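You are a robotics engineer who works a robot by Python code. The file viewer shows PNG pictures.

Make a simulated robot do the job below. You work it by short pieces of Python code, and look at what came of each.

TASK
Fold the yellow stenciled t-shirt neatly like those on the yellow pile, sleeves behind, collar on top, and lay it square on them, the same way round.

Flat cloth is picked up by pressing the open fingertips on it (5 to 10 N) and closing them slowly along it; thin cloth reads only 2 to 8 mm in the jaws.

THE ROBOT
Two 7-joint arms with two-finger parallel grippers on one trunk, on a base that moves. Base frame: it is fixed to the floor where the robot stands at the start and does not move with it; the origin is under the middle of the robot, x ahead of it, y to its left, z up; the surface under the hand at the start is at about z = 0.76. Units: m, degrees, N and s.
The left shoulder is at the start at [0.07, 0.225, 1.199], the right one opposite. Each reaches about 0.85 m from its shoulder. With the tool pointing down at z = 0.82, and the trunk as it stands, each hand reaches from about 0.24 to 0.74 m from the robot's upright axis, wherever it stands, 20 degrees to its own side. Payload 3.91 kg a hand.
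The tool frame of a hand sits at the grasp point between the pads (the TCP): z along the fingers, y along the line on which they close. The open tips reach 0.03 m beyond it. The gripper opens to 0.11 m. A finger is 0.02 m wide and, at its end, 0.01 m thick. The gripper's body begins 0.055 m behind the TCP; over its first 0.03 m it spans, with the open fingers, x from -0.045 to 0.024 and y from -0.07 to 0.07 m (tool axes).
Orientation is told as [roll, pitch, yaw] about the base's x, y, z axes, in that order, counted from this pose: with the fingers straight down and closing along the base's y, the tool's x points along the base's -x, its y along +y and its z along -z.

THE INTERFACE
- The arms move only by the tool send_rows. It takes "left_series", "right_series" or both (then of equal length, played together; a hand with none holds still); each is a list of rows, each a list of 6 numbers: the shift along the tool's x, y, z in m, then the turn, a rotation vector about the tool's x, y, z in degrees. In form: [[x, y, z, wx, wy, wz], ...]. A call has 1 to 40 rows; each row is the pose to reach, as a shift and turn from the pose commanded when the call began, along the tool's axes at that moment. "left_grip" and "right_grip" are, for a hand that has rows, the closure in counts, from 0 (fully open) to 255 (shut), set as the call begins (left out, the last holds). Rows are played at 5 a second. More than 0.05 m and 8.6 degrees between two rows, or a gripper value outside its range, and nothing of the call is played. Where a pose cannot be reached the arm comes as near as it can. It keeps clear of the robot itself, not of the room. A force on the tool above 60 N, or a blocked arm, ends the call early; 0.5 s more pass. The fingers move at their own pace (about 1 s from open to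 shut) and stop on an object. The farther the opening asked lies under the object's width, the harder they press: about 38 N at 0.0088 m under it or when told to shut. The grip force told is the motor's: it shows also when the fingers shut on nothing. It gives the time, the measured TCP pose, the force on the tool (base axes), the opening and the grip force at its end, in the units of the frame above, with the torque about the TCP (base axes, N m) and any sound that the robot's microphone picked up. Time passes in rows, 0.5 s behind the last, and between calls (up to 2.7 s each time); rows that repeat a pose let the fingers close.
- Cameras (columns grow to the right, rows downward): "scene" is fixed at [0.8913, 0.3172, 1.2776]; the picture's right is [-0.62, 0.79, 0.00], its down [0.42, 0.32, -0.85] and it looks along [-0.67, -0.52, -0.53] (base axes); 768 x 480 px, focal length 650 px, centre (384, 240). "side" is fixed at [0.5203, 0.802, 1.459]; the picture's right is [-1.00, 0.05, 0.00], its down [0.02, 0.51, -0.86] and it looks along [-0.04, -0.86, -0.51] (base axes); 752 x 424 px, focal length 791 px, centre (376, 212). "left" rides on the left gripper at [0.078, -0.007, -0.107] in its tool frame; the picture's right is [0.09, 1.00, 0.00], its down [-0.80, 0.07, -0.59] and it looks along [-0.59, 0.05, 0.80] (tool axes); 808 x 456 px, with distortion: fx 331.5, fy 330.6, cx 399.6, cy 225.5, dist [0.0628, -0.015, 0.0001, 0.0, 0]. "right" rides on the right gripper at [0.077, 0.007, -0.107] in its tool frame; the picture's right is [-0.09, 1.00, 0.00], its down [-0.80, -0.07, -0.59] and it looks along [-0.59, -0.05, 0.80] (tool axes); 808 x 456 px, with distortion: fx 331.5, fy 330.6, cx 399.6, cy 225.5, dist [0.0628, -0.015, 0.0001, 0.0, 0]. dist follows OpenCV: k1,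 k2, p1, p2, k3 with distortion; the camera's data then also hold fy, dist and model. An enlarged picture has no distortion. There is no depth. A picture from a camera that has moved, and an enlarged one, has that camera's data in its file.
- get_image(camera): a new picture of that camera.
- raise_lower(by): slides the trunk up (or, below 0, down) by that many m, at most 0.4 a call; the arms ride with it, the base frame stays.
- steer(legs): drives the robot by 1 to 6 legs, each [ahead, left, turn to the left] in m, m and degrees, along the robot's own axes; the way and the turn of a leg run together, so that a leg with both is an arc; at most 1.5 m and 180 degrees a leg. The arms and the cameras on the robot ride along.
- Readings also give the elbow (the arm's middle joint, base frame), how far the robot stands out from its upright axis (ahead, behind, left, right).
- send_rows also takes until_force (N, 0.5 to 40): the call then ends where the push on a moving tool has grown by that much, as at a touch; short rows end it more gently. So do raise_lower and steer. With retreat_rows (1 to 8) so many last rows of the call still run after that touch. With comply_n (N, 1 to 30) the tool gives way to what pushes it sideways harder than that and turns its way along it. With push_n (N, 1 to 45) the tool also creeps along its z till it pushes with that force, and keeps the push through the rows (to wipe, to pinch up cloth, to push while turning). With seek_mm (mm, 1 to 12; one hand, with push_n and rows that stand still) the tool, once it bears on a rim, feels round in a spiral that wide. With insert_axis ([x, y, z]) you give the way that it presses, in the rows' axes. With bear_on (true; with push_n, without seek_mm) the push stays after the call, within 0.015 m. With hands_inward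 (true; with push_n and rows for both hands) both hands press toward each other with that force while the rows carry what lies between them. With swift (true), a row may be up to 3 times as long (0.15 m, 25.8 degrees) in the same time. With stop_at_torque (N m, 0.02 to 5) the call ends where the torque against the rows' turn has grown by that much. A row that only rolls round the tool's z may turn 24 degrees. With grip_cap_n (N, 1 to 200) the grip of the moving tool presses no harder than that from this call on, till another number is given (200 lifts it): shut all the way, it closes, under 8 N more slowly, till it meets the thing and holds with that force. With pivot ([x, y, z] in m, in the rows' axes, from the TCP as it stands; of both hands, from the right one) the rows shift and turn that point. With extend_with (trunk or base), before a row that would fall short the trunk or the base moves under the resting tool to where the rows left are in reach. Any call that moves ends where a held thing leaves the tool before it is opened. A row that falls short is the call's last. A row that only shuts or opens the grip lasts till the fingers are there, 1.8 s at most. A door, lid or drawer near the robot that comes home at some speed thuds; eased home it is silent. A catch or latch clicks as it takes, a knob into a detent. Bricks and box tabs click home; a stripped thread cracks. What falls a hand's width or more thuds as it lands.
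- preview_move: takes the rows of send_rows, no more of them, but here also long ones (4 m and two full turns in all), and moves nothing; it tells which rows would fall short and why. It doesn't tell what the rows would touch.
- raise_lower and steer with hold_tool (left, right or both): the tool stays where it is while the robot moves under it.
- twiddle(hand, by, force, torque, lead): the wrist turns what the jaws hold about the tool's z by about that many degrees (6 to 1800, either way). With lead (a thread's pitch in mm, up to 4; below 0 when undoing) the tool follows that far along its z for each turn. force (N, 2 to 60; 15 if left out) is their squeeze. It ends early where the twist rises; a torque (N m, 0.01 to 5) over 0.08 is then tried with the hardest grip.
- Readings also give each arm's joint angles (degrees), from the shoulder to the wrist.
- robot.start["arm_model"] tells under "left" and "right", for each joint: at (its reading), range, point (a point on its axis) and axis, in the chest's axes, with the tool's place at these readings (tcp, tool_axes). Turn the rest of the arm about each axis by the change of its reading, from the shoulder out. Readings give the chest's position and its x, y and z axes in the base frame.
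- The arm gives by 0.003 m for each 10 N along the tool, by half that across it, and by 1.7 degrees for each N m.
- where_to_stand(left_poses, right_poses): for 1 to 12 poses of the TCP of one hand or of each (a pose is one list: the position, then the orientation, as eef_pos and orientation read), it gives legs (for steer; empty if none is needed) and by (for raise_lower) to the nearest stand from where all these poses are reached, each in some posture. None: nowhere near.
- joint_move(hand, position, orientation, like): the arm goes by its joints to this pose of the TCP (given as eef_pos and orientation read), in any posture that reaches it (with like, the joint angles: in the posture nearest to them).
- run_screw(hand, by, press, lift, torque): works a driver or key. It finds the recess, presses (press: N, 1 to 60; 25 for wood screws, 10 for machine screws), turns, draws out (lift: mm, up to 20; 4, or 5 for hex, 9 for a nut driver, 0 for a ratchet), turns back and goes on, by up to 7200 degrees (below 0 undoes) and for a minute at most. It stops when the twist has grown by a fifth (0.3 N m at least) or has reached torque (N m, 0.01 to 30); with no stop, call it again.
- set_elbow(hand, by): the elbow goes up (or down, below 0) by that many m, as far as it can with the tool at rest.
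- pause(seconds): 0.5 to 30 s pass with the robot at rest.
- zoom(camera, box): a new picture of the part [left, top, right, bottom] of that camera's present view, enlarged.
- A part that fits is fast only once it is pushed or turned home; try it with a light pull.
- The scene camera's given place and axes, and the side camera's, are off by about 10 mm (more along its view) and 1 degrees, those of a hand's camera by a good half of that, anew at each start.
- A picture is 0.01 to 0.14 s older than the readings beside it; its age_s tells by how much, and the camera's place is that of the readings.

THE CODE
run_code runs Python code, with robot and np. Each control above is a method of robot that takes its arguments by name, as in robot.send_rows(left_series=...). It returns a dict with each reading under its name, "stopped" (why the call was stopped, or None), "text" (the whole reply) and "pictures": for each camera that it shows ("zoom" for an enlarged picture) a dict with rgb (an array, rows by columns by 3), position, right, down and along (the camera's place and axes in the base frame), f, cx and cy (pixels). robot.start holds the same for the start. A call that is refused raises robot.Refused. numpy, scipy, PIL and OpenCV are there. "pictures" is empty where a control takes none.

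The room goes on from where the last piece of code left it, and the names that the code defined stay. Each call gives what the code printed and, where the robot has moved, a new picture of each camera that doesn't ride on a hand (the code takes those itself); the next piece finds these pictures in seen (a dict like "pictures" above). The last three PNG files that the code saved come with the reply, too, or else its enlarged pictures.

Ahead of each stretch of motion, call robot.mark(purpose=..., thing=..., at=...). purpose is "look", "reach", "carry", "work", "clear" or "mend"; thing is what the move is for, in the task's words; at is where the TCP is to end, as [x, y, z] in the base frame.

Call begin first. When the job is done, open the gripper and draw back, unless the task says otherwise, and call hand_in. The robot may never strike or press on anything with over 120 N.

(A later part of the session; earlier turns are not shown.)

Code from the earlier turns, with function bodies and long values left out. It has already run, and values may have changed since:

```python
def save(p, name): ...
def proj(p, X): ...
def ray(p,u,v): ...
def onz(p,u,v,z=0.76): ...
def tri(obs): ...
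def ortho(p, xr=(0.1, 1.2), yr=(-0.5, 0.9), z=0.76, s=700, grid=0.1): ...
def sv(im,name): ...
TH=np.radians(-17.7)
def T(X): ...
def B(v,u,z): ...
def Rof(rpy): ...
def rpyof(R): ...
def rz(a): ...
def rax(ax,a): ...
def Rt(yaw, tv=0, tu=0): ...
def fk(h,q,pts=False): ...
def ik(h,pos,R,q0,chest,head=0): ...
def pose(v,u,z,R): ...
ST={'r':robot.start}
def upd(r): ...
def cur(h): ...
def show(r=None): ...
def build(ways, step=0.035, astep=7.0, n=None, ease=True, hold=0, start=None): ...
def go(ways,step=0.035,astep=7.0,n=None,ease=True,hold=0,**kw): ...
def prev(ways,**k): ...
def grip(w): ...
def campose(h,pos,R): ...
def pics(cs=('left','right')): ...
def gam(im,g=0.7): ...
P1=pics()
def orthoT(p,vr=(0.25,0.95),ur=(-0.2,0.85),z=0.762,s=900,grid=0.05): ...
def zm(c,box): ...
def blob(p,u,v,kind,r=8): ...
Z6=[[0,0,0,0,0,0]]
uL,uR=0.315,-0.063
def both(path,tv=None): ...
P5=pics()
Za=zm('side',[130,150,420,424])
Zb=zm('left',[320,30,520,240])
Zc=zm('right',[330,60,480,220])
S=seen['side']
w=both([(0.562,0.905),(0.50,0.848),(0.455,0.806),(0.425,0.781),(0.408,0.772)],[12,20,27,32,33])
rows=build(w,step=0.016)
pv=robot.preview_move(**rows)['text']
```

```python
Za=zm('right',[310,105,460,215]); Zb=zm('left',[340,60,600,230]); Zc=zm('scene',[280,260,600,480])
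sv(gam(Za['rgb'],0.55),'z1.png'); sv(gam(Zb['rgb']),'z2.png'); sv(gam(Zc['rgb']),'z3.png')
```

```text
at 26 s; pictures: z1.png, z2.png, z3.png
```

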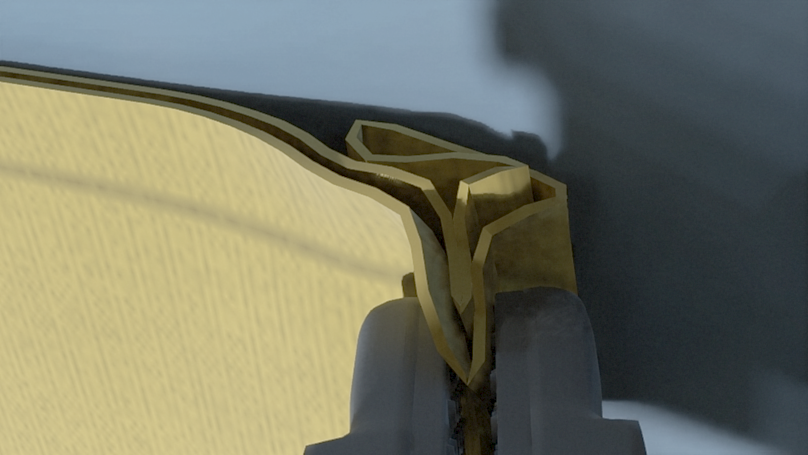

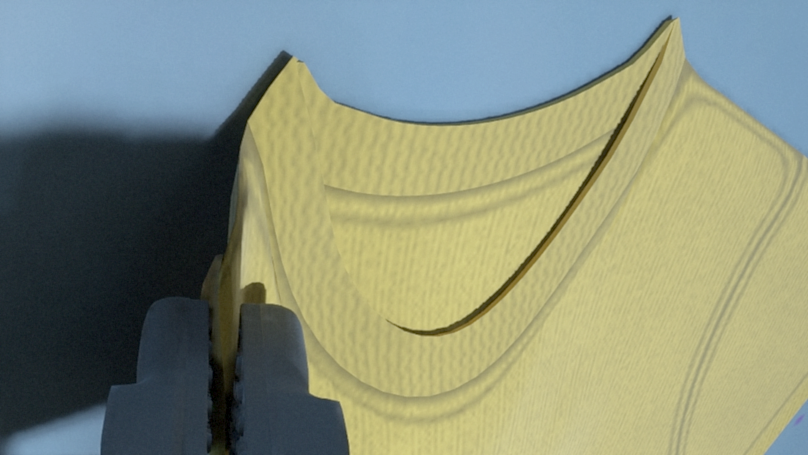

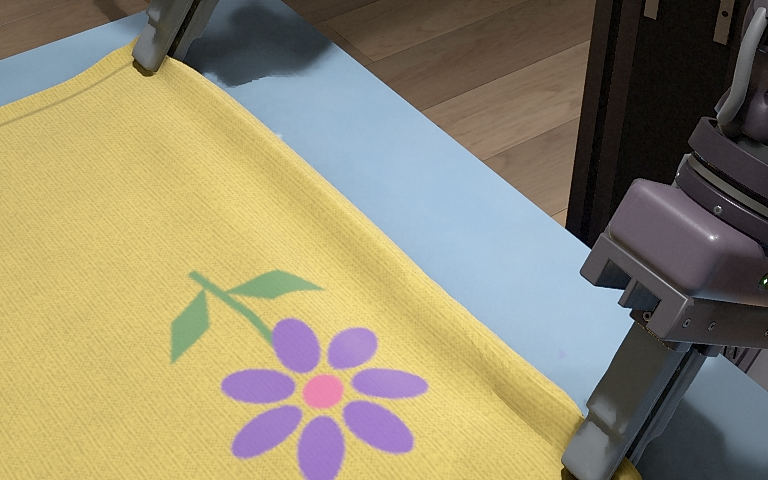

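```python
S=seen['side']; fl=T(onz(S,*blob(S,342,381,'p'),0.766)); print('flower',fl)
w=both([(0.408,0.772)],[33])
def release(w,back,op=0.02,holdn=3):
    rows={}
    for h in w:
        p0,Rc=cur(h)
        rows[h+'_series']=Z6*holdn+[[float(x) for x in np.r_[Rc.T@(back*f),0,0,0]] for f in (0.12,0.35,0.65,1.0)]
    r=upd(robot.send_rows(**rows,left_grip=grip(op),right_grip=grip(op))); show(r); return r
back=B(-0.035,0,0.035)
robot.mark(purpose='clear',thing='yellow stenciled t-shirt',at=list(map(float,cur('left')[0]+back)))
r=release(w,back)
P7=pics()
vf=fl[0]+0.089
robot.mark(purpose='reach',thing='yellow stenciled t-shirt',at=list(map(float,B(vf,0.314,0.792))))
r=go(both([(0.44,0.835),(vf,0.83)],[18,0]),hold=1,left_grip=grip(0.052),right_grip=grip(0.052))
P8=pics()
sv(gam(P8['left']['rgb']),'l.png'); sv(gam(P8['right']['rgb']),'r.png')
sv(np.hstack([gam(orthoT(P8['left'],(0.3,0.8),(0.1,0.42),s=1500,grid=0.02,z=0.765)),gam(orthoT(P8['right'],(0.3,0.8),(-0.15,0.17),s=1500,grid=0.02,z=0.765))]),'o.png')
```

```text
flower [0.48599975 0.21136034 0.766     ]
t 28.8 stopped None base [-0.0056, 0.005, 0.0] chest [0.0041, 0.001, 1.1999]
  left vuz [0.3573 0.3155 0.8319] tip [0.3738 0.3156 0.8068] rpyT [ 33.3   0.  -89.7] F [ 1.  -1.8 -2.3] open 0.02 gf 0.1 q [90.3, 64.8, -124.8, 126.1, -28.2, -37.2, 22.7] elb [0.05 0.53 1.19]
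  right vuz [ 0.3571 -0.0627  0.8322] tip [ 0.3735 -0.0627  0.8071] rpyT [-33.2   0.   90.1] F [ 1.4 -1.8 -0.4] open 0.0197 gf 0.0 q [95.5, 13.7, -135.1, 135.9, -84.0, -48.3, 148.3] elb [ 0.43 -0.16  1.21]
rows 9
t 31.7 stopped None base [-0.0056, 0.005, 0.0] chest [0.0064, -0.0011, 1.199]
  left vuz [0.5778 0.3129 0.8604] tip [0.5777 0.313  0.8304] rpyT [ -0.2   0.3 -90.1] F [ 0.6 -0.4 -1.2] open 0.0519 gf 0.1 q [91.9, 1.1, -124.7, 36.2, -69.6, 28.2, 21.8] elb [0.29 0.32 1.2 ]
  right vuz [ 0.5743 -0.0642  0.8605] tip [ 0.5744 -0.0641  0.8305] rpyT [-0.1 -0.2 89.8] F [ 0.7 -1.   0. ] open 0.0519 gf 0.1 q [102.3, 38.4, -122.6, 88.5, -64.9, 10.0, 67.6] elb [ 0.42 -0.28  1.24]
at 32 s; pictures: scene, side, l.png, r.png, o.png
```

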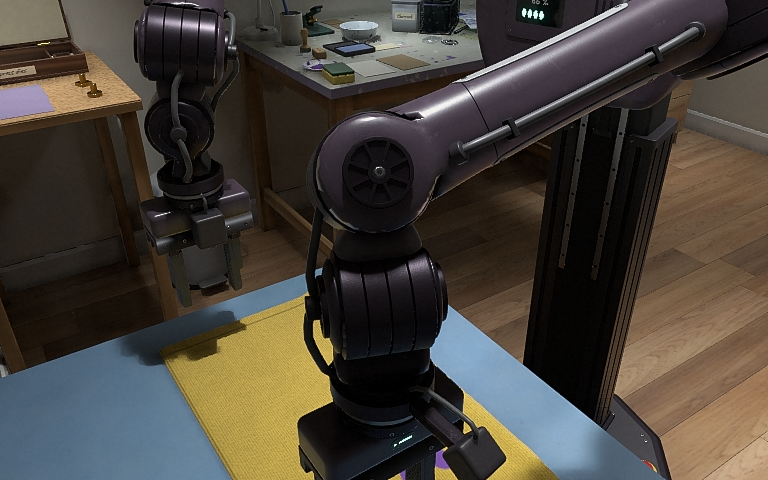

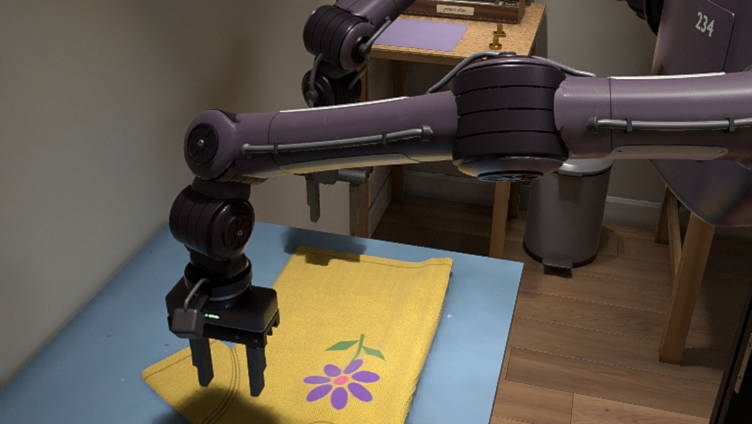

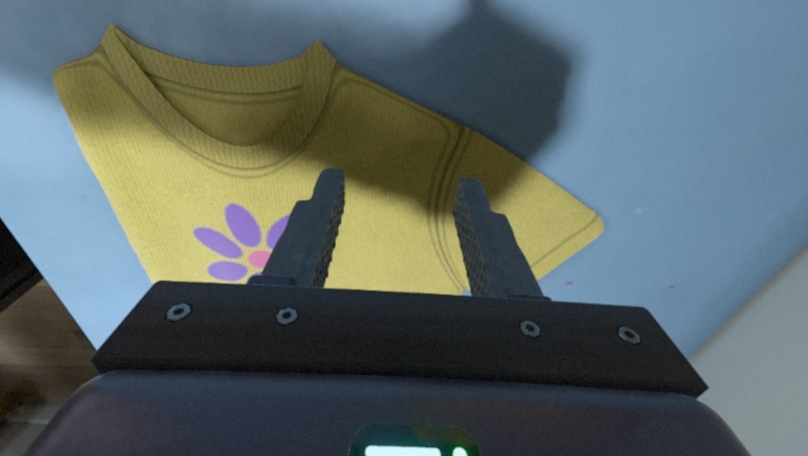

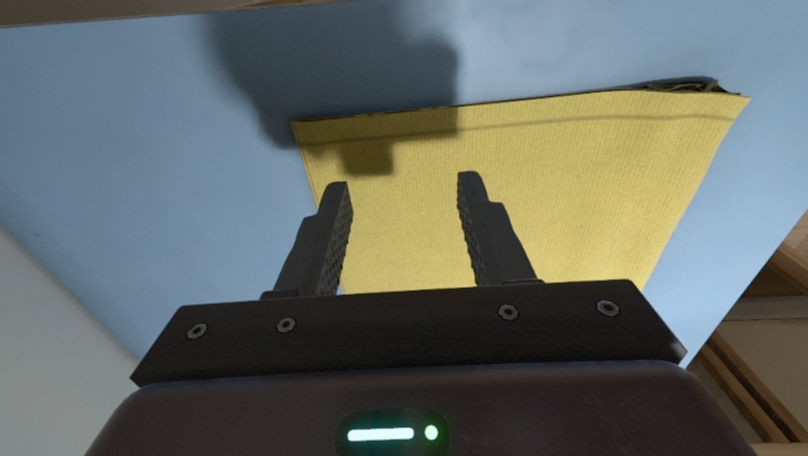

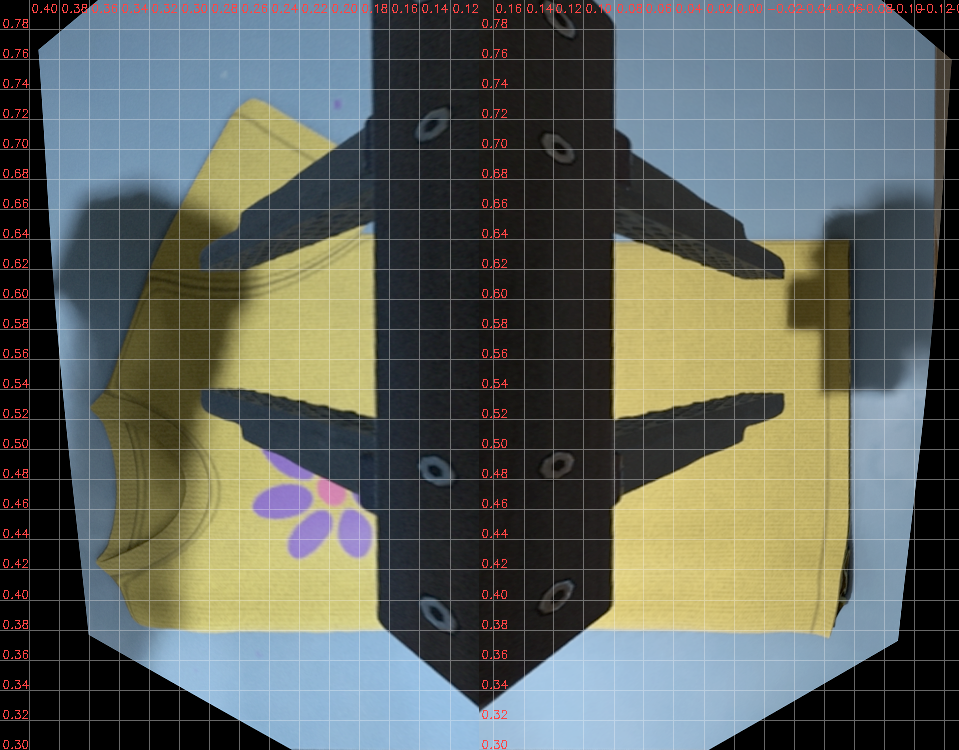

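```python
Za=zm('right',[620,50,770,130]); sv(gam(Za['rgb'],0.55),'z1.png')
sv(gam(P7['right']['rgb']),'z2.png')
Zb=zm('side',[230,230,470,424]); sv(gam(Zb['rgb']),'z3.png')
uL,uR=0.314,-0.060
w=both([(0.569,0.767),(0.56,0.78),(0.43,0.92),(0.50,0.85),(0.555,0.775),(0.555,0.771)],[0,0,0,-8,-20,-20]); prev(w,step=0.04)
w=both([(0.569,0.767),(0.56,0.78),(0.43,0.92),(0.50,0.85),(0.555,0.775),(0.555,0.771)],[0,0,0,-5,-10,-10]); prev(w,step=0.04)
```

```text
16 rows: left hand would fall short: row 13, 14, 15, 16 (row 13: joint 3 at its end (1 is at the shoulder); short by 0.008 m and 1.0 degrees; the last pose is in reach with the trunk moved by -0.05 m; with extend_with the robot looks for a place from which the rows are in reach)
16 rows: left hand would fall short: row 15, 16 (row 15: joint 3 at its end (1 is at the shoulder); short by 0.017 m and 1.0 degrees; another posture of the arm reaches the last pose; with extend_with the robot looks for a place from which the rows are in reach)
at 32 s; pictures: scene, side, z1.png, z2.png, z3.png
```

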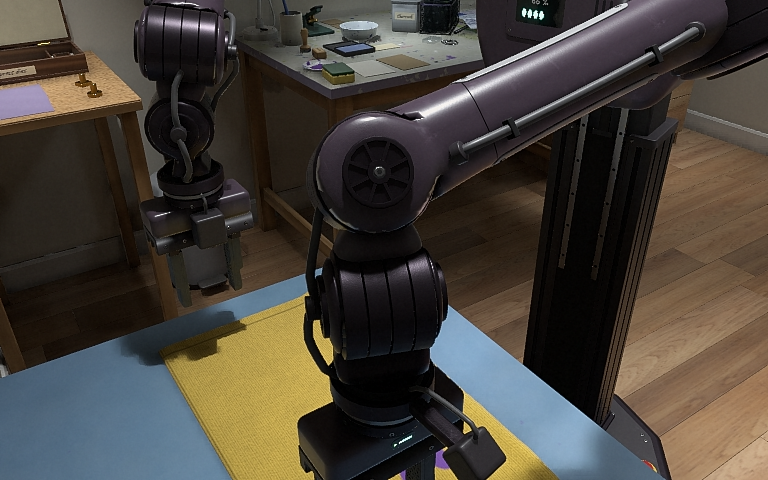

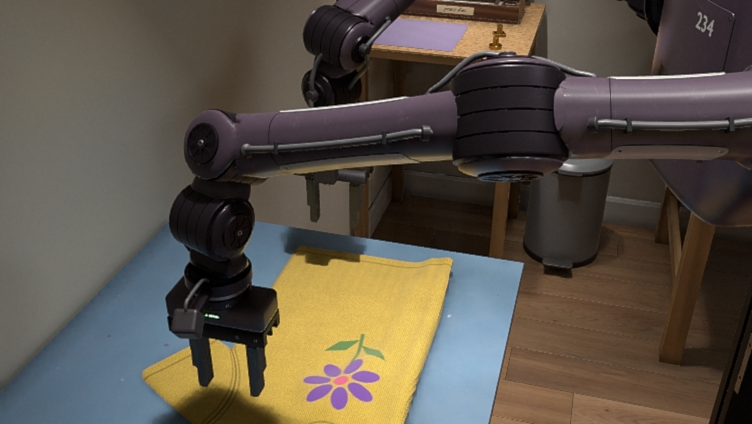

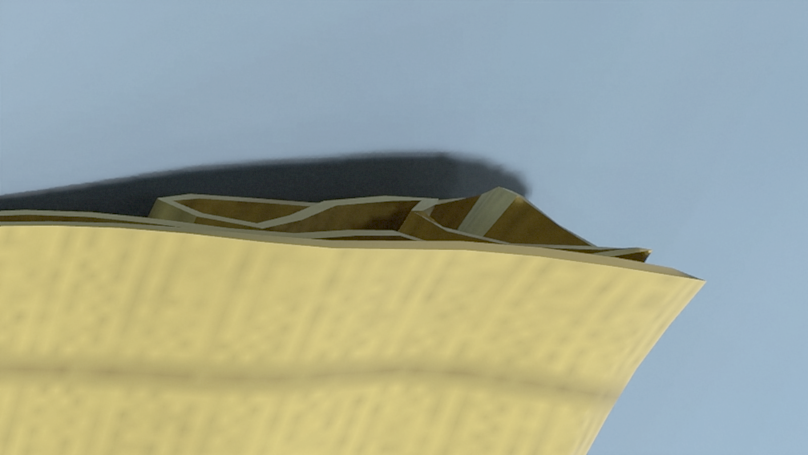

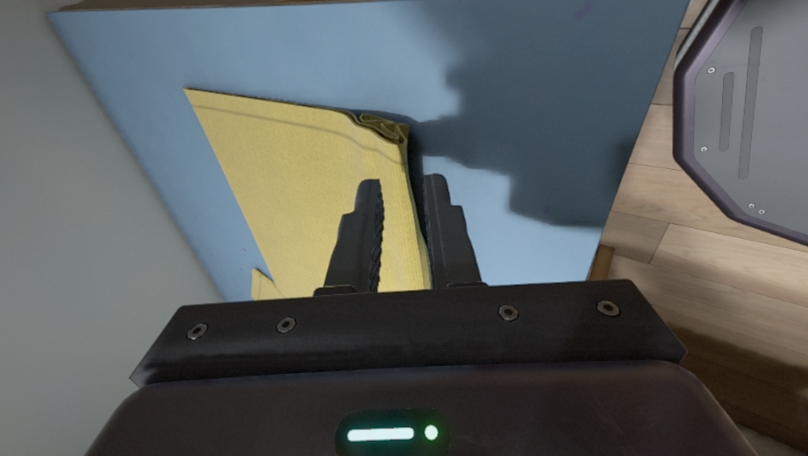

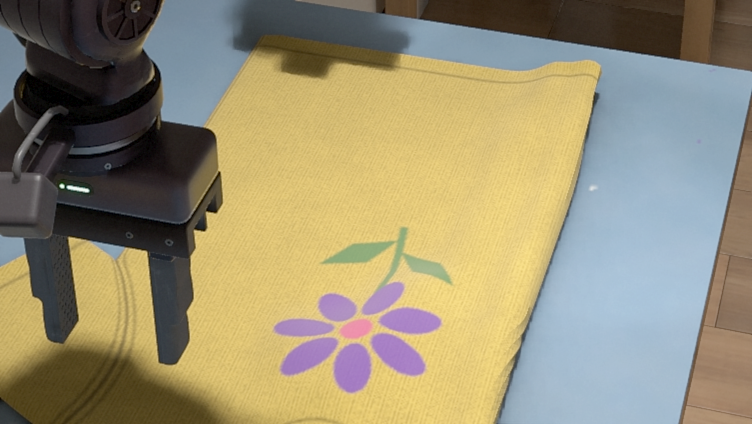

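```python
def chest_of(bv,bu,hd,dz=0):
    # hd: heading in table frame
    h=hd+np.degrees(TH); return B(bv,bu,1.199+dz)+rz(h)@np.array([0.011,-0.005,0]),h
def track(h,poses,bv,bu,hd,dz=0,q0=None):
    c,hh=chest_of(bv,bu,hd,dz); q=np.array(q0 if q0 is not None else ST['r'][h+'_joint angles'],float); out=[]
    for p,R in poses:
        q,e,a=ik(h,p,R,q,c,hh); out.append((e,a,q.copy()))
    return out
def tst(w,st):
    s=''
    for h in w:
        o=track(h,w[h],*st); s+=' %s err %.3f %.1f q %s'%(h,max(x[0] for x in o),max(x[1] for x in o),o[-1][2].round())
    print(st,s)
w=both([(0.569,0.762),(0.43,0.92),(0.50,0.85),(0.555,0.772)],[0,0,-15,-30])
for st in [(0,0,17.7,0),(0,0,17.7,-0.1),(0.07,0.13,17.7,0),(0.07,0.13,5,0),(0.12,0.17,17.7,0),(0.15,0.21,17.7,0),(0.15,0.21,17.7,0.05),(0.18,0.225,17.7,0),(0.18,0.225,25,0)]:
    tst(w,st)
print(robot.where_to_stand(left_poses=[list(map(float,np.r_[p,rpyof(R)])) for p,R in w['left']],right_poses=[list(map(float,np.r_[p,rpyof(R)])) for p,R in w['right']])['text'])
# base outline from the hand cameras
for nm,p,qs in [('P7',P7['right'],[(673,72),(673,160),(727,221),(808,246),(708,0)]),('P1',P1['right'],[(448,25),(462,100),(493,143),(540,156),(600,146),(660,108)])]:
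    for z in [0.2,0.25,0.3]: print(nm,z,[ (onz(p,*q,z)[:2]-[-0.0056,0.005]).round(3).tolist() for q in qs])
```

```text
(0, 0, 17.7, 0)  left err 0.065 12.2 q [  84.   -9. -145.   25.  -77.   51.   16.] right err 0.000 0.0 q [  88.   10. -145.   42.  -69.   61.   48.]
(0, 0, 17.7, -0.1)  left err 0.057 11.9 q [  96.   -7. -145.   35.  -82.   56.   15.] right err 0.000 0.0 q [ 103.   14. -145.   56.  -75.   63.   48.]
(0.07, 0.13, 17.7, 0)  left err 0.027 5.2 q [  83.  -19. -145.   30.  -80.   56.   27.] right err 0.013 1.5 q [ 100.   38. -145.   78.  -62.   42.   52.]
(0.07, 0.13, 5, 0)  left err 0.002 0.3 q [  84.   -6. -145.   33.  -82.   58.   26.] right err 0.000 0.0 q [  92.   17. -139.   60.  -71.   47.   42.]
(0.12, 0.17, 17.7, 0)  left err 0.005 1.0 q [  86.  -21. -145.   38.  -76.   58.   36.] right err 0.060 5.4 q [ 101.   51. -142.   90.  -66.   31.   49.]
(0.15, 0.21, 17.7, 0)  left err 0.000 0.0 q [  87.  -21. -138.   47.  -74.   53.   45.] right err 0.055 6.5 q [  84.   67. -115.   92.  -82.   17.   40.]
(0.15, 0.21, 17.7, 0.05)  left err 0.006 1.2 q [  82.  -21. -143.   44.  -66.   52.   49.] right err 0.040 4.3 q [  76.   62. -115.   85.  -76.   16.   39.]
(0.18, 0.225, 17.7, 0)  left err 0.000 0.0 q [  86.  -15. -126.   56.  -78.   40.   49.] right err 0.067 7.9 q [  82.   73. -114.   98.  -82.   13.   40.]
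(0.18, 0.225, 25, 0)  left err 0.012 2.4 q [  84.  -21. -123.   51.  -82.   36.   44.] right err 0.068 8.0 q [ 67.  86. -99. 102. -82.  11.  39.]
legs: [[0.15, 0.075, 0.0], [0.0, 0.0, -15.0]]
by: 0.0
P7 0.2 [[0.263, -0.059], [0.261, 0.091], [0.19, 0.218], [0.096, 0.266], [0.228, -0.145]]
P7 0.25 [[0.261, -0.071], [0.26, 0.069], [0.193, 0.187], [0.106, 0.232], [0.229, -0.151]]
P7 0.3 [[0.26, -0.083], [0.258, 0.047], [0.197, 0.156], [0.116, 0.198], [0.23, -0.157]]
P1 0.2 [[0.197, -0.194], [0.26, -0.044], [0.262, 0.11], [0.187, 0.234], [0.055, 0.316], [-0.088, 0.308]]
P1 0.25 [[0.197, -0.209], [0.255, -0.069], [0.257, 0.075], [0.187, 0.192], [0.064, 0.269], [-0.07, 0.26]]
P1 0.3 [[0.196, -0.224], [0.251, -0.093], [0.252, 0.041], [0.187, 0.149], [0.072, 0.221], [-0.053, 0.213]]
at 32 s; pictures: scene, side
```

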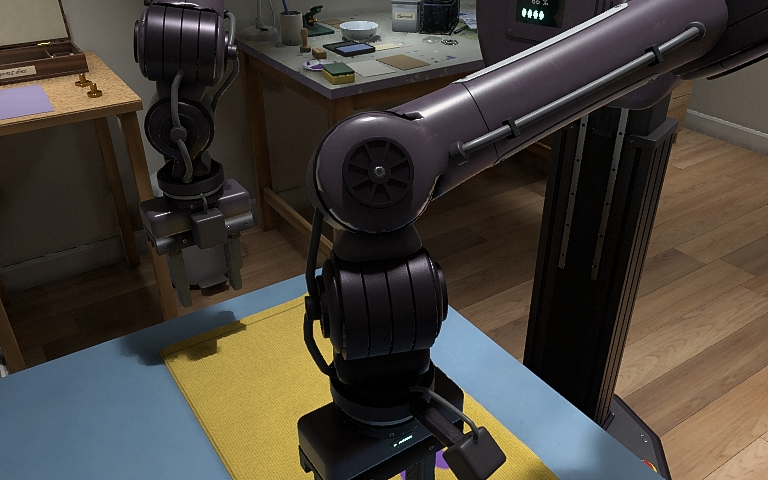

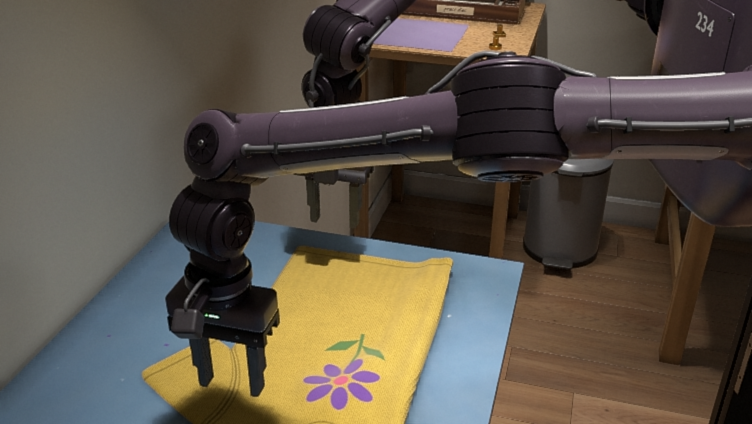

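```python
w=both([(0.569,0.762),(0.50,0.85),(0.42,0.925),(0.50,0.85),(0.53,0.81),(0.555,0.772)],[0,0,0,-15,-22,-30])
def tst2(w,st,q0=None):
    print(st)
    for h in w:
        o=track(h,w[h],*st,q0=(q0 or {}).get(h)); print('  ',h,[round(x[0],3) for x in o],o[len(o)//2-1][2].round(),o[-1][2].round())
for st in [(0.09,0.15,0,0),(0.09,0.15,0,0.04),(0.09,0.15,4,0),(0.12,0.18,0,0),(0.12,0.18,0,0.05),(0.10,0.16,-4,0)]:
    tst2(w,st)
w3={'left':[(B(0.41,0.135,0.795),Rt(0)),(B(0.41,0.135,1.02),Rt(0))],'right':[(B(0.55,0.135,0.795),Rt(179)),(B(0.55,0.135,1.02),Rt(179))]}
for st in [(0.09,0.15,0,0),(0.12,0.18,0,0)]: tst2(w3,st,{'left':[110,30,-110,110,-70,10,140],'right':[90,30,-110,90,-70,10,-30]})
```

```text
(0.09, 0.15, 0, 0)
   left [np.float64(0.0), np.float64(0.0), np.float64(0.0), np.float64(0.0), np.float64(0.0), np.float64(0.0)] [ 112.   50. -109.  137.  -79.    8.   86.] [  89.   10. -132.   56.  -77.   43.   40.]
   right [np.float64(0.0), np.float64(0.0), np.float64(0.0), np.float64(0.0), np.float64(0.0), np.float64(0.0)] [ 120.   57. -118.  139.  -77.    9.   78.] [  91.   13. -137.   59.  -73.   46.   40.]
(0.09, 0.15, 0, 0.04)
   left [np.float64(0.0), np.float64(0.0), np.float64(0.0), np.float64(0.0), np.float64(0.0), np.float64(0.0)] [ 106.   49. -113.  135.  -75.    1.   84.] [  84.    7. -136.   50.  -72.   46.   41.]
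   right [np.float64(0.0), np.float64(0.0), np.float64(0.0), np.float64(0.0), np.float64(0.0), np.float64(0.0)] [ 114.   56. -121.  137.  -73.    1.   77.] [  85.   10. -139.   52.  -70.   46.   39.]
(0.09, 0.15, 4, 0)
   left [np.float64(0.0), np.float64(0.0), np.float64(0.0), np.float64(0.0), np.float64(0.0), np.float64(0.0)] [ 110.   45. -107.  134.  -78.    9.   84.] [  88.    1. -137.   49.  -76.   49.   38.]
   right [np.float64(0.0), np.float64(0.0), np.float64(0.0), np.float64(0.0), np.float64(0.0), np.float64(0.0)] [ 122.   64. -120.  142.  -79.    8.   79.] [  92.   22. -134.   65.  -73.   41.   41.]
(0.12, 0.18, 0, 0)
   left [np.float64(0.0), np.float64(0.0), np.float64(0.0), np.float64(0.0), np.float64(0.0), np.float64(0.0)] [ 110.   44. -105.  142.  -78.    8.   96.] [  89.   13. -126.   66.  -76.   37.   49.]
   right [np.float64(0.0), np.float64(0.0), np.float64(0.009), np.float64(0.0), np.float64(0.0), np.float64(0.0)] [ 119.   67. -117.  142.  -82.    8.   73.] [  91.   24. -129.   69.  -77.   35.   39.]
(0.12, 0.18, 0, 0.05)
   left [np.float64(0.0), np.float64(0.0), np.float64(0.0), np.float64(0.0), np.float64(0.0), np.float64(0.0)] [ 103.   42. -112.  139.  -74.   -2.   94.] [  83.    9. -130.   58.  -71.   38.   48.]
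   right [np.float64(0.0), np.float64(0.0), np.float64(0.0), np.float64(0.0), np.float64(0.0), np.float64(0.0)] [ 113.   67. -123.  142.  -76.   -4.   72.] [  85.   20. -133.   61.  -71.   37.   39.]
(0.1, 0.16, -4, 0)
   left [np.float64(0.0), np.float64(0.0), np.float64(0.001), np.float64(0.0), np.float64(0.0), np.float64(0.0)] [ 109.   55. -105.  142.  -82.    7.   90.] [  87.   20. -124.   65.  -79.   35.   44.]
   right [np.float64(0.0), np.float64(0.0), np.float64(0.0), np.float64(0.0), np.float64(0.0), np.float64(0.0)] [ 120.   54. -118.  138.  -75.    9.   77.] [  91.    8. -139.   57.  -72.   48.   39.]
(0.09, 0.15, 0, 0)
   left [np.float64(0.02), np.float64(0.06)] [ 63.  17. -92. 102. -82. -26. 170.] [111.  17. -97. 108. -82.  26. 170.]
   right [np.float64(0.0), np.float64(0.0)] [  85.   10. -110.   83.  -68.   -2.  -16.] [ 112.   14. -102.   95.  -82.   21.   -9.]
(0.12, 0.18, 0, 0)
   left [np.float64(0.031), np.float64(0.075)] [ 58.  14. -90. 101. -82. -30. 170.] [112.   9. -96. 103. -82.  29. 170.]
   right [np.float64(0.0), np.float64(0.0)] [  85.   17. -111.   94.  -68.   -6.  -13.] [ 113.   21. -101.  106.  -82.   20.   -5.]
at 32 s; pictures: none, as the robot has not moved
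```

```python
def leg_to(bv,bu,hd):
    x,y,h=ST['r']['robot x, y, heading']; d=rz(-h)@(B(bv,bu,0)-np.array([x,y,0])); th=np.radians(hd+np.degrees(TH)-h)
    Vm=np.eye(2) if abs(th)<1e-6 else np.array([[np.sin(th),-(1-np.cos(th))],[1-np.cos(th),np.sin(th)]])/th
    a=np.linalg.solve(Vm,d[:2]); return [float(a[0]),float(a[1]),float(np.degrees(th))]
lg=leg_to(0.085,0.155,0); print(lg)
robot.mark(purpose='reach',thing='yellow stenciled t-shirt',at=list(map(float,B(0.569,0.314,0.792))))
r=upd(robot.steer(legs=[lg],hold_tool='both')); show(r); print(r['text'][-600:])
x,y,h=r['robot x, y, heading']; print(T([x,y,0]),h-np.degrees(TH))
P9=pics()
sv(np.hstack([gam(orthoT(P9['left'],(0.3,0.8),(0.1,0.42),s=1500,grid=0.02,z=0.765)),gam(orthoT(P9['right'],(0.3,0.8),(-0.15,0.17),s=1500,grid=0.02,z=0.765))]),'o.png')
```

```text
[0.1145921899466079, 0.1365409242539428, -17.7]
t 35.9 stopped None base [0.1315, 0.116, -17.4] chest [0.1388, 0.1145, 1.2012]
  left vuz [0.575  0.3128 0.8603] tip [0.575  0.3129 0.8303] rpyT [ -0.1   0.1 -90.5] F [ 0.9 -0.8  0. ] open 0.0519 gf 0.2 q [94.8, 35.8, -110.6, 96.9, -71.9, 1.6, 60.2] elb [0.42 0.54 1.22]
  right vuz [ 0.5741 -0.0643  0.8602] tip [ 0.5741 -0.0642  0.8302] rpyT [ 0.1 -0.1 90. ] F [ 0.1 -1.2  0. ] open 0.0519 gf 0.0 q [103.9, 41.0, -123.5, 99.7, -64.2, 6.2, 57.1] elb [ 0.4  -0.26  1.25]
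-71.9, 1.6, 60.2]
left_elbow: [0.56, 0.385, 1.216]
right_eef_pos: [0.5274, -0.2358, 0.8602]
right_orientation: [0.1, -0.1, 72.3]
right_force: [-0.3, -1.2, 0.0]
right_torque: [0.19, -0.18, 0.16]
right_opening: 0.0519
right_finger_force: 0.0
right_joint angles: [103.9, 41.0, -123.5, 99.7, -64.2, 6.2, 57.1]
right_elbow: [0.298, -0.366, 1.248]
trunk travel left (down, up): [-0.696, 0.244]
robot x, y, heading: [0.1315, 0.116, -17.4]
stands out: [0.54, 0.26, 0.46, 0.49]
chest position: [0.1388, 0.1145, 1.2012]
chest axes: [[0.9525, -0.3045, -0.0044], [0.3045, 0.9525, 0.0003], [0.0041, -0.0016, 1.0]]
[0.09000715 0.15048908 0.        ] 0.3000000000000007
at 36 s; pictures: scene, side, o.png
```

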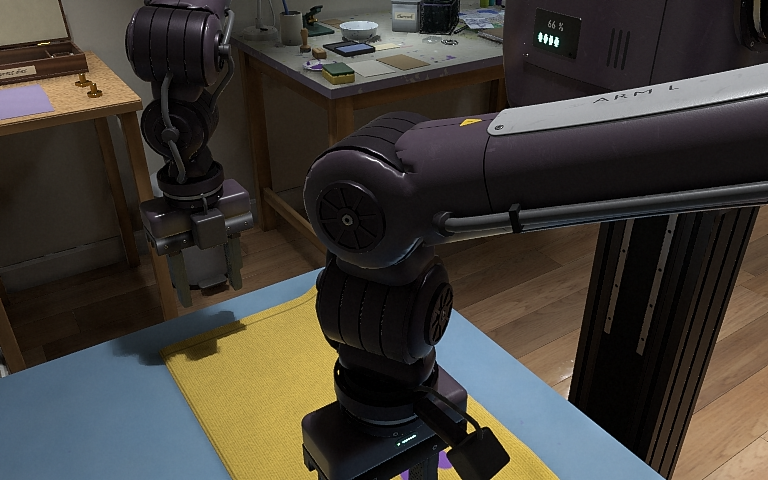

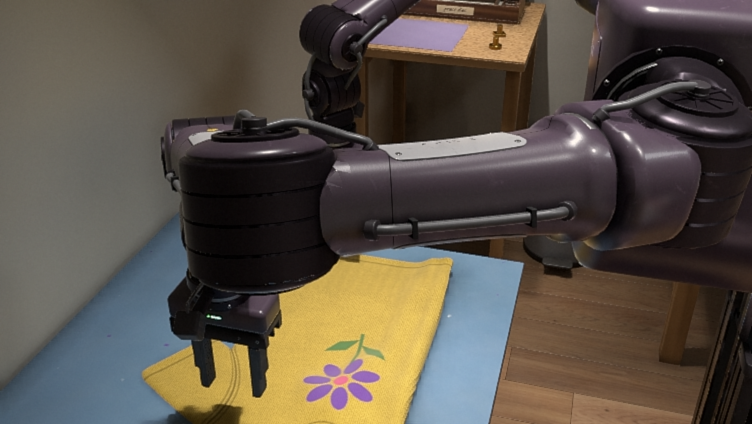

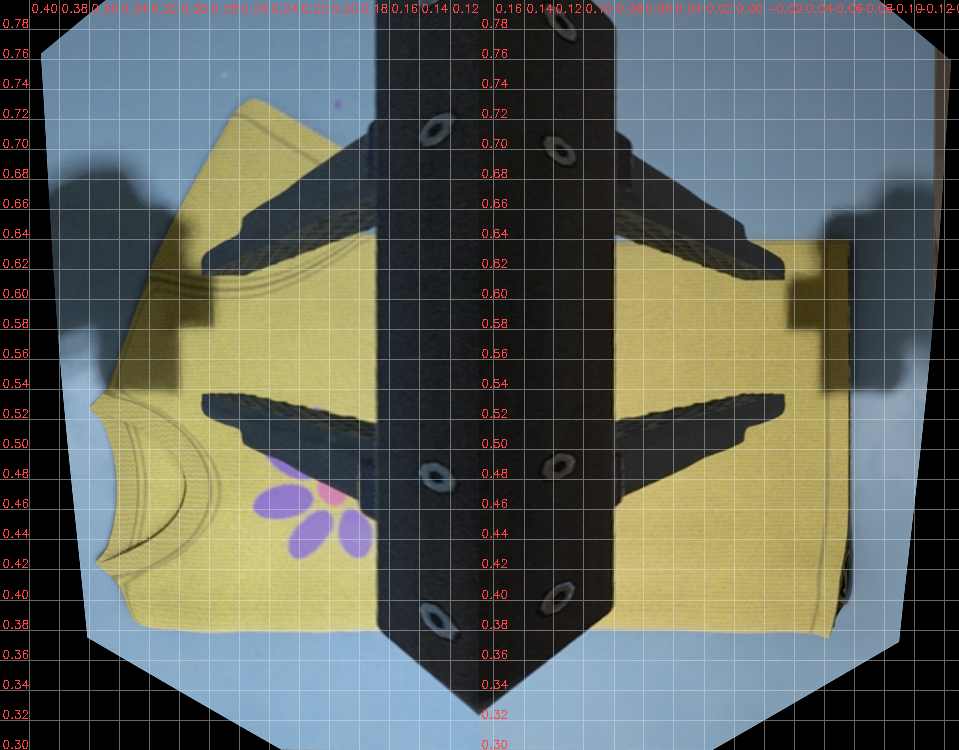

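```python
uL,uR=0.314,-0.060
r=go(both([(0.569,0.765)]),n=4)
r=upd(robot.send_rows(left_series=Z6*5,right_series=Z6*5,push_n=7.5)); show(r)
Pa=pics()
def slide_rows(h,d,fr):
    p0,Rc=cur(h); return [[float(x) for x in np.r_[Rc.T@(d*f),0,0,0]] for f in fr]
robot.mark(purpose='work',thing='yellow stenciled t-shirt',at=list(map(float,B(0.551,uL,0.792))))
if min(r['left_force'][2],r['right_force'][2])>4.5:
    fr=[0,0.15,0.35,0.55,0.75,0.9,1.0]
    r=upd(robot.send_rows(left_series=slide_rows('left',B(-0.018,0,0),fr),right_series=slide_rows('right',B(-0.018,0,0),fr),push_n=7.5,left_grip=255,right_grip=255,grip_cap_n=7.5)); show(r)
P10=pics()
sv(gam(P10['left']['rgb']),'l.png'); sv(gam(P10['right']['rgb']),'r.png')
```

```text
rows 4
t 37.3 stopped None base [0.1314, 0.116, -17.4] chest [0.1388, 0.1146, 1.2012]
  left vuz [0.5686 0.3142 0.7951] tip [0.5684 0.3142 0.7651] rpyT [ -0.3   0.  -90. ] F [ 0.7 -0.3  0. ] open 0.0519 gf 0.1 q [87.3, 34.2, -113.1, 92.4, -65.5, -3.2, 58.0] elb [0.42 0.53 1.18]
  right vuz [ 0.5682 -0.06    0.7947] tip [ 0.5682 -0.0599  0.7647] rpyT [ 0.1 -0.1 89.9] F [-0.6 -0.9  0.3] open 0.0519 gf 0.0 q [95.1, 38.3, -124.8, 95.1, -58.0, 1.3, 56.0] elb [ 0.41 -0.25  1.21]
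t 38.6 stopped None base [0.1314, 0.116, -17.4] chest [0.1368, 0.1154, 1.2013]
  left vuz [0.5692 0.3139 0.7923] tip [0.5691 0.3139 0.7623] rpyT [ -0.2   0.  -90.1] F [-1.6  1.5  9.4] open 0.0519 gf 0.0 q [86.8, 33.8, -113.1, 91.5, -65.2, -3.3, 57.5] elb [0.42 0.53 1.18]
  right vuz [ 0.5691 -0.06    0.7922] tip [ 0.5691 -0.06    0.7622] rpyT [ 0.  -0.1 89.9] F [-0.4 -1.1  6.1] open 0.0519 gf 0.1 q [94.6, 37.9, -124.8, 94.2, -57.7, 1.3, 55.6] elb [ 0.41 -0.25  1.21]
t 44.4 stopped None base [0.1315, 0.116, -17.4] chest [0.138, 0.115, 1.2013]
  left vuz [0.5527 0.3132 0.7924] tip [0.5528 0.3131 0.7624] rpyT [  0.1  -0.1 -90.1] F [3.5 1.3 8.4] open 0.0043 gf 9.2 q [86.4, 35.8, -112.7, 95.9, -65.3, -5.6, 59.4] elb [0.42 0.54 1.18]
  right vuz [ 0.5532 -0.0592  0.7922] tip [ 0.5535 -0.0591  0.7622] rpyT [-0.5 -0.3 90.2] F [ 2.9 -0.5  6.8] open 0.0038 gf 8.9 q [94.6, 40.3, -124.5, 98.5, -57.6, -1.4, 56.6] elb [ 0.4  -0.26  1.21]
at 45 s; pictures: scene, side, l.png, r.png
```

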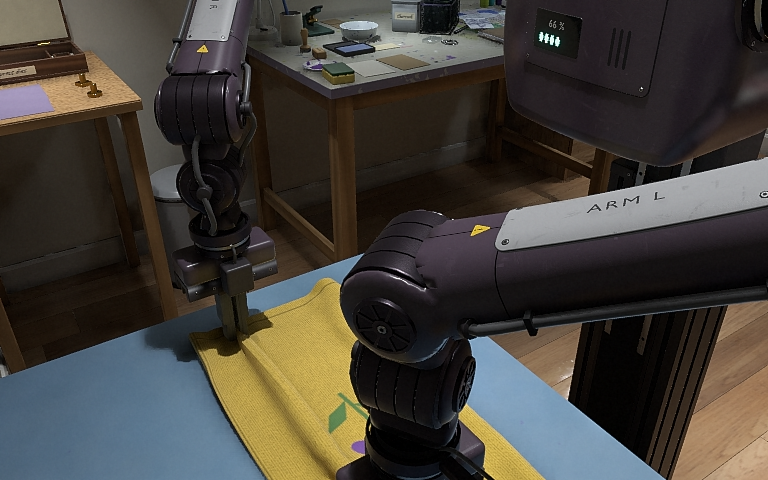

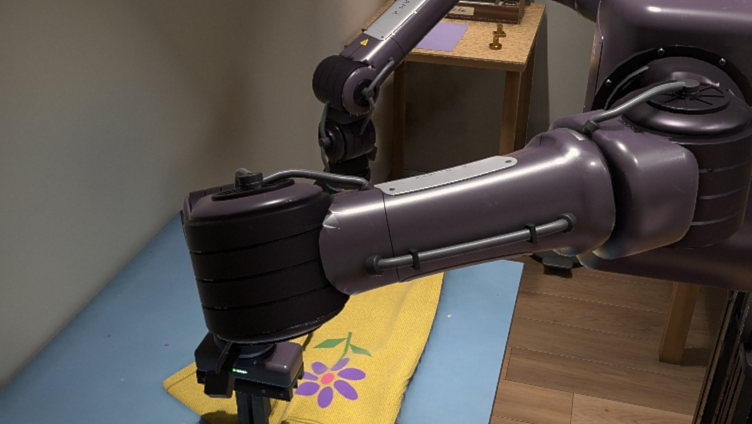

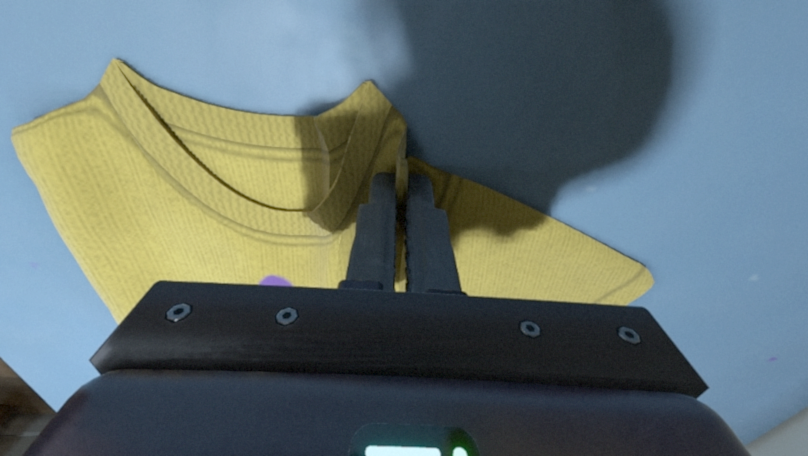

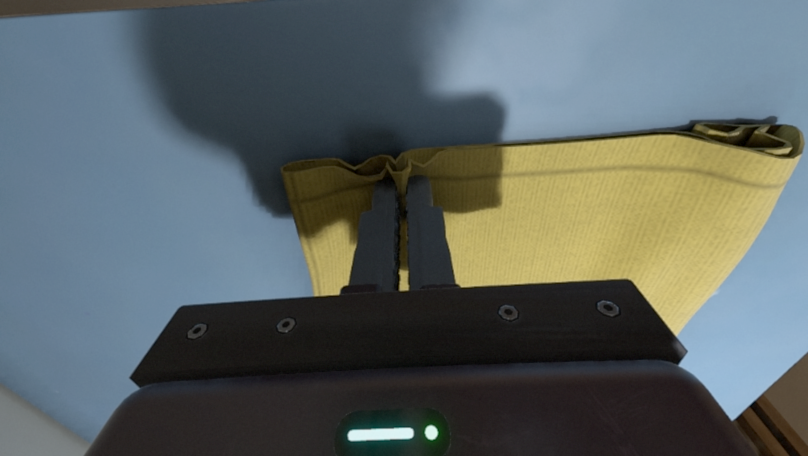

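```python
Za=zm('right',[270,120,470,235]); sv(gam(Za['rgb'],0.5),'z1.png')
Zb=zm('left',[300,70,500,230]); sv(gam(Zb['rgb'],0.5),'z2.png')
sv(np.hstack([gam(orthoT(P10['left'],(0.3,0.8),(0.1,0.42),s=1500,grid=0.02,z=0.765)),gam(orthoT(P10['right'],(0.3,0.8),(-0.15,0.17),s=1500,grid=0.02,z=0.765))]),'o.png')
```

```text
at 45 s; pictures: z1.png, z2.png, o.png
```

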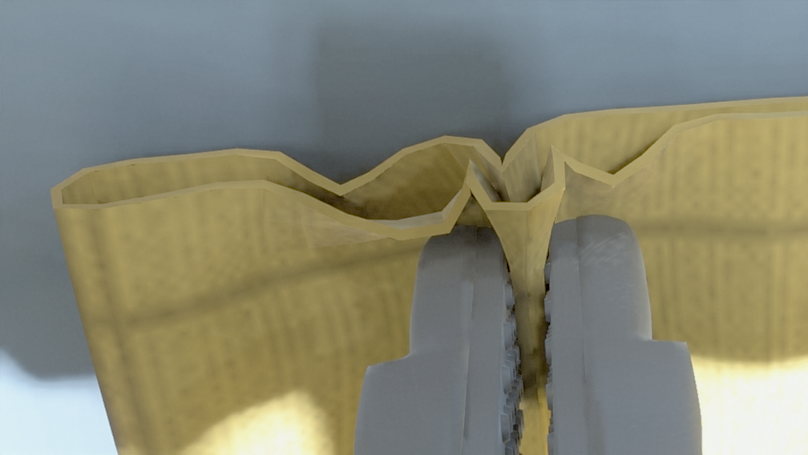

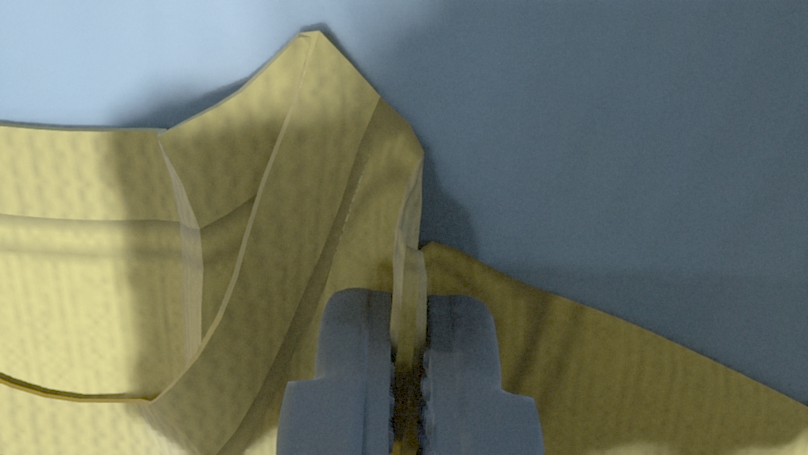

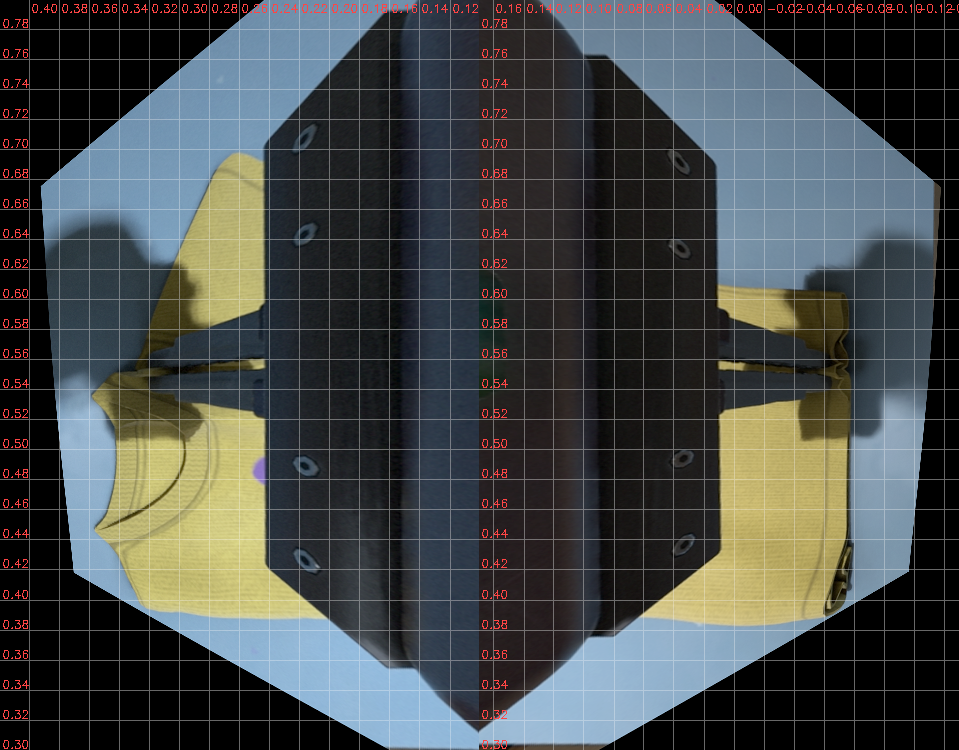

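```python
w=both([(0.548,0.778),(0.528,0.805)],[0,0])
robot.mark(purpose='work',thing='yellow stenciled t-shirt',at=list(map(float,B(0.395,uL,0.952))))
r=go(w,step=0.012,grip_cap_n=25,left_grip=255,right_grip=255)
P11=pics()
Za=zm('right',[290,90,510,235]); sv(gam(Za['rgb'],0.5),'z1.png')
sv(gam(P11['left']['rgb']),'l.png'); sv(gam(P11['right']['rgb']),'r.png')
```

```text
rows 5
t 46.6 stopped None base [0.1315, 0.116, -17.4] chest [0.1386, 0.1146, 1.2012]
  left vuz [0.5261 0.3147 0.8314] tip [0.526  0.3147 0.8014] rpyT [ -0.3   0.1 -90.1] F [ 0.2  0.1 -0.7] open 0.0041 gf 21.3 q [90.0, 40.1, -110.2, 105.6, -70.6, -5.3, 64.6] elb [0.4  0.56 1.2 ]
  right vuz [ 0.5266 -0.0614  0.831 ] tip [ 0.5263 -0.0615  0.801 ] rpyT [ 0.6  0.1 89.7] F [-1.2  0.1 -2.4] open 0.0035 gf 21.3 q [99.3, 45.0, -122.6, 107.5, -63.5, -1.1, 60.5] elb [ 0.38 -0.27  1.23]
at 47 s; pictures: scene, side, z1.png, l.png, r.png
```

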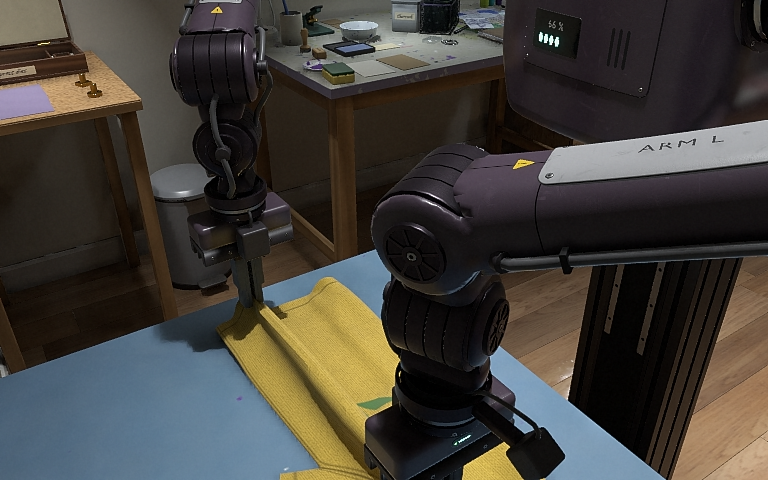

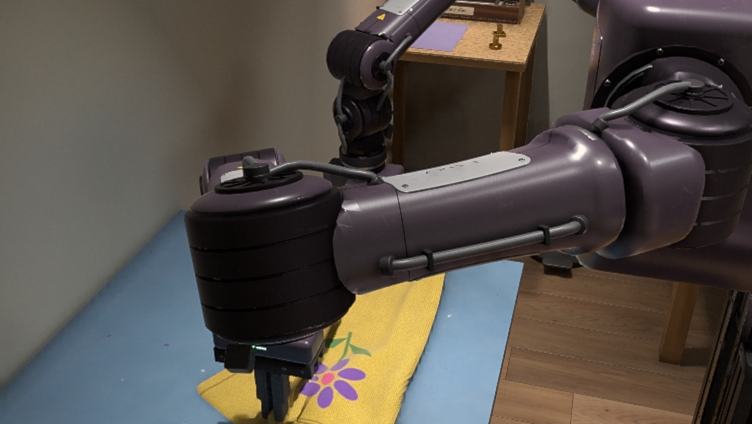

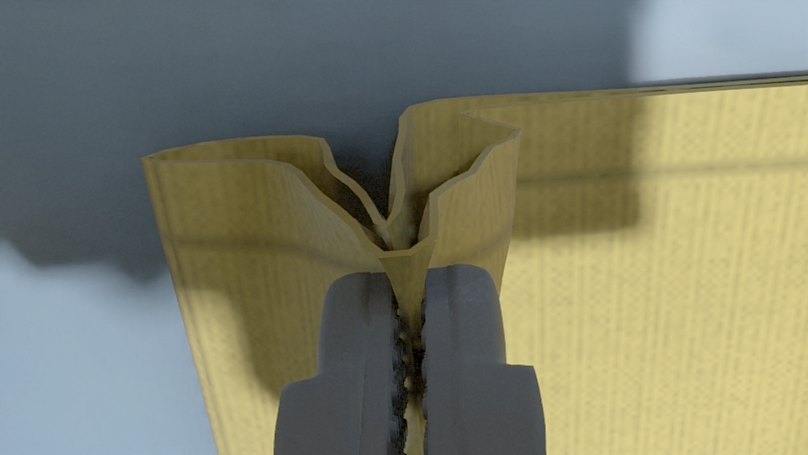

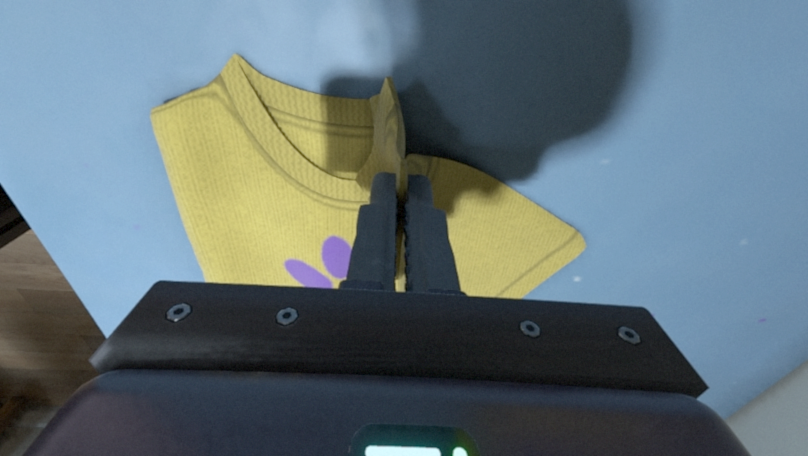

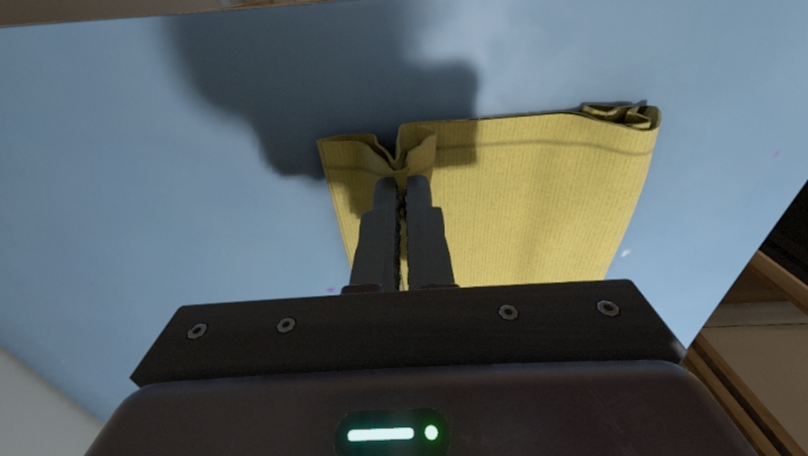

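```python
w=both([(0.485,0.848),(0.44,0.892),(0.405,0.925)],[0,0,0])
rows=build(w,step=0.017); pv=robot.preview_move(**rows)['text']; print(pv)
if 'every row' in pv:
    r=go(w,step=0.017)
    P12=pics()
    sv(gam(P12['left']['rgb']),'l.png'); sv(gam(P12['right']['rgb']),'r.png')
    Za=zm('scene',[200,180,600,480]); sv(gam(Za['rgb']),'z1.png')
```

```text
every row is in reach
rows 13
t 49.8 stopped None base [0.1314, 0.116, -17.4] chest [0.1372, 0.1149, 1.201]
  left vuz [0.4048 0.3134 0.9545] tip [0.4047 0.3134 0.9245] rpyT [ -0.1   0.  -89.6] F [ 0.1 -0.4 -1.1] open 0.0041 gf 21.4 q [118.5, 47.9, -115.1, 140.3, -73.5, 9.4, 90.1] elb [0.36 0.59 1.3 ]
  right vuz [ 0.4043 -0.0592  0.9544] tip [ 0.4043 -0.0593  0.9244] rpyT [ 0.1  0.2 90. ] F [ 1.9 -0.8 -1.4] open 0.0035 gf 21.4 q [121.5, 59.4, -119.2, 141.8, -77.2, 8.2, 79.2] elb [ 0.31 -0.32  1.28]
at 51 s; pictures: scene, side, l.png, r.png, z1.png
```

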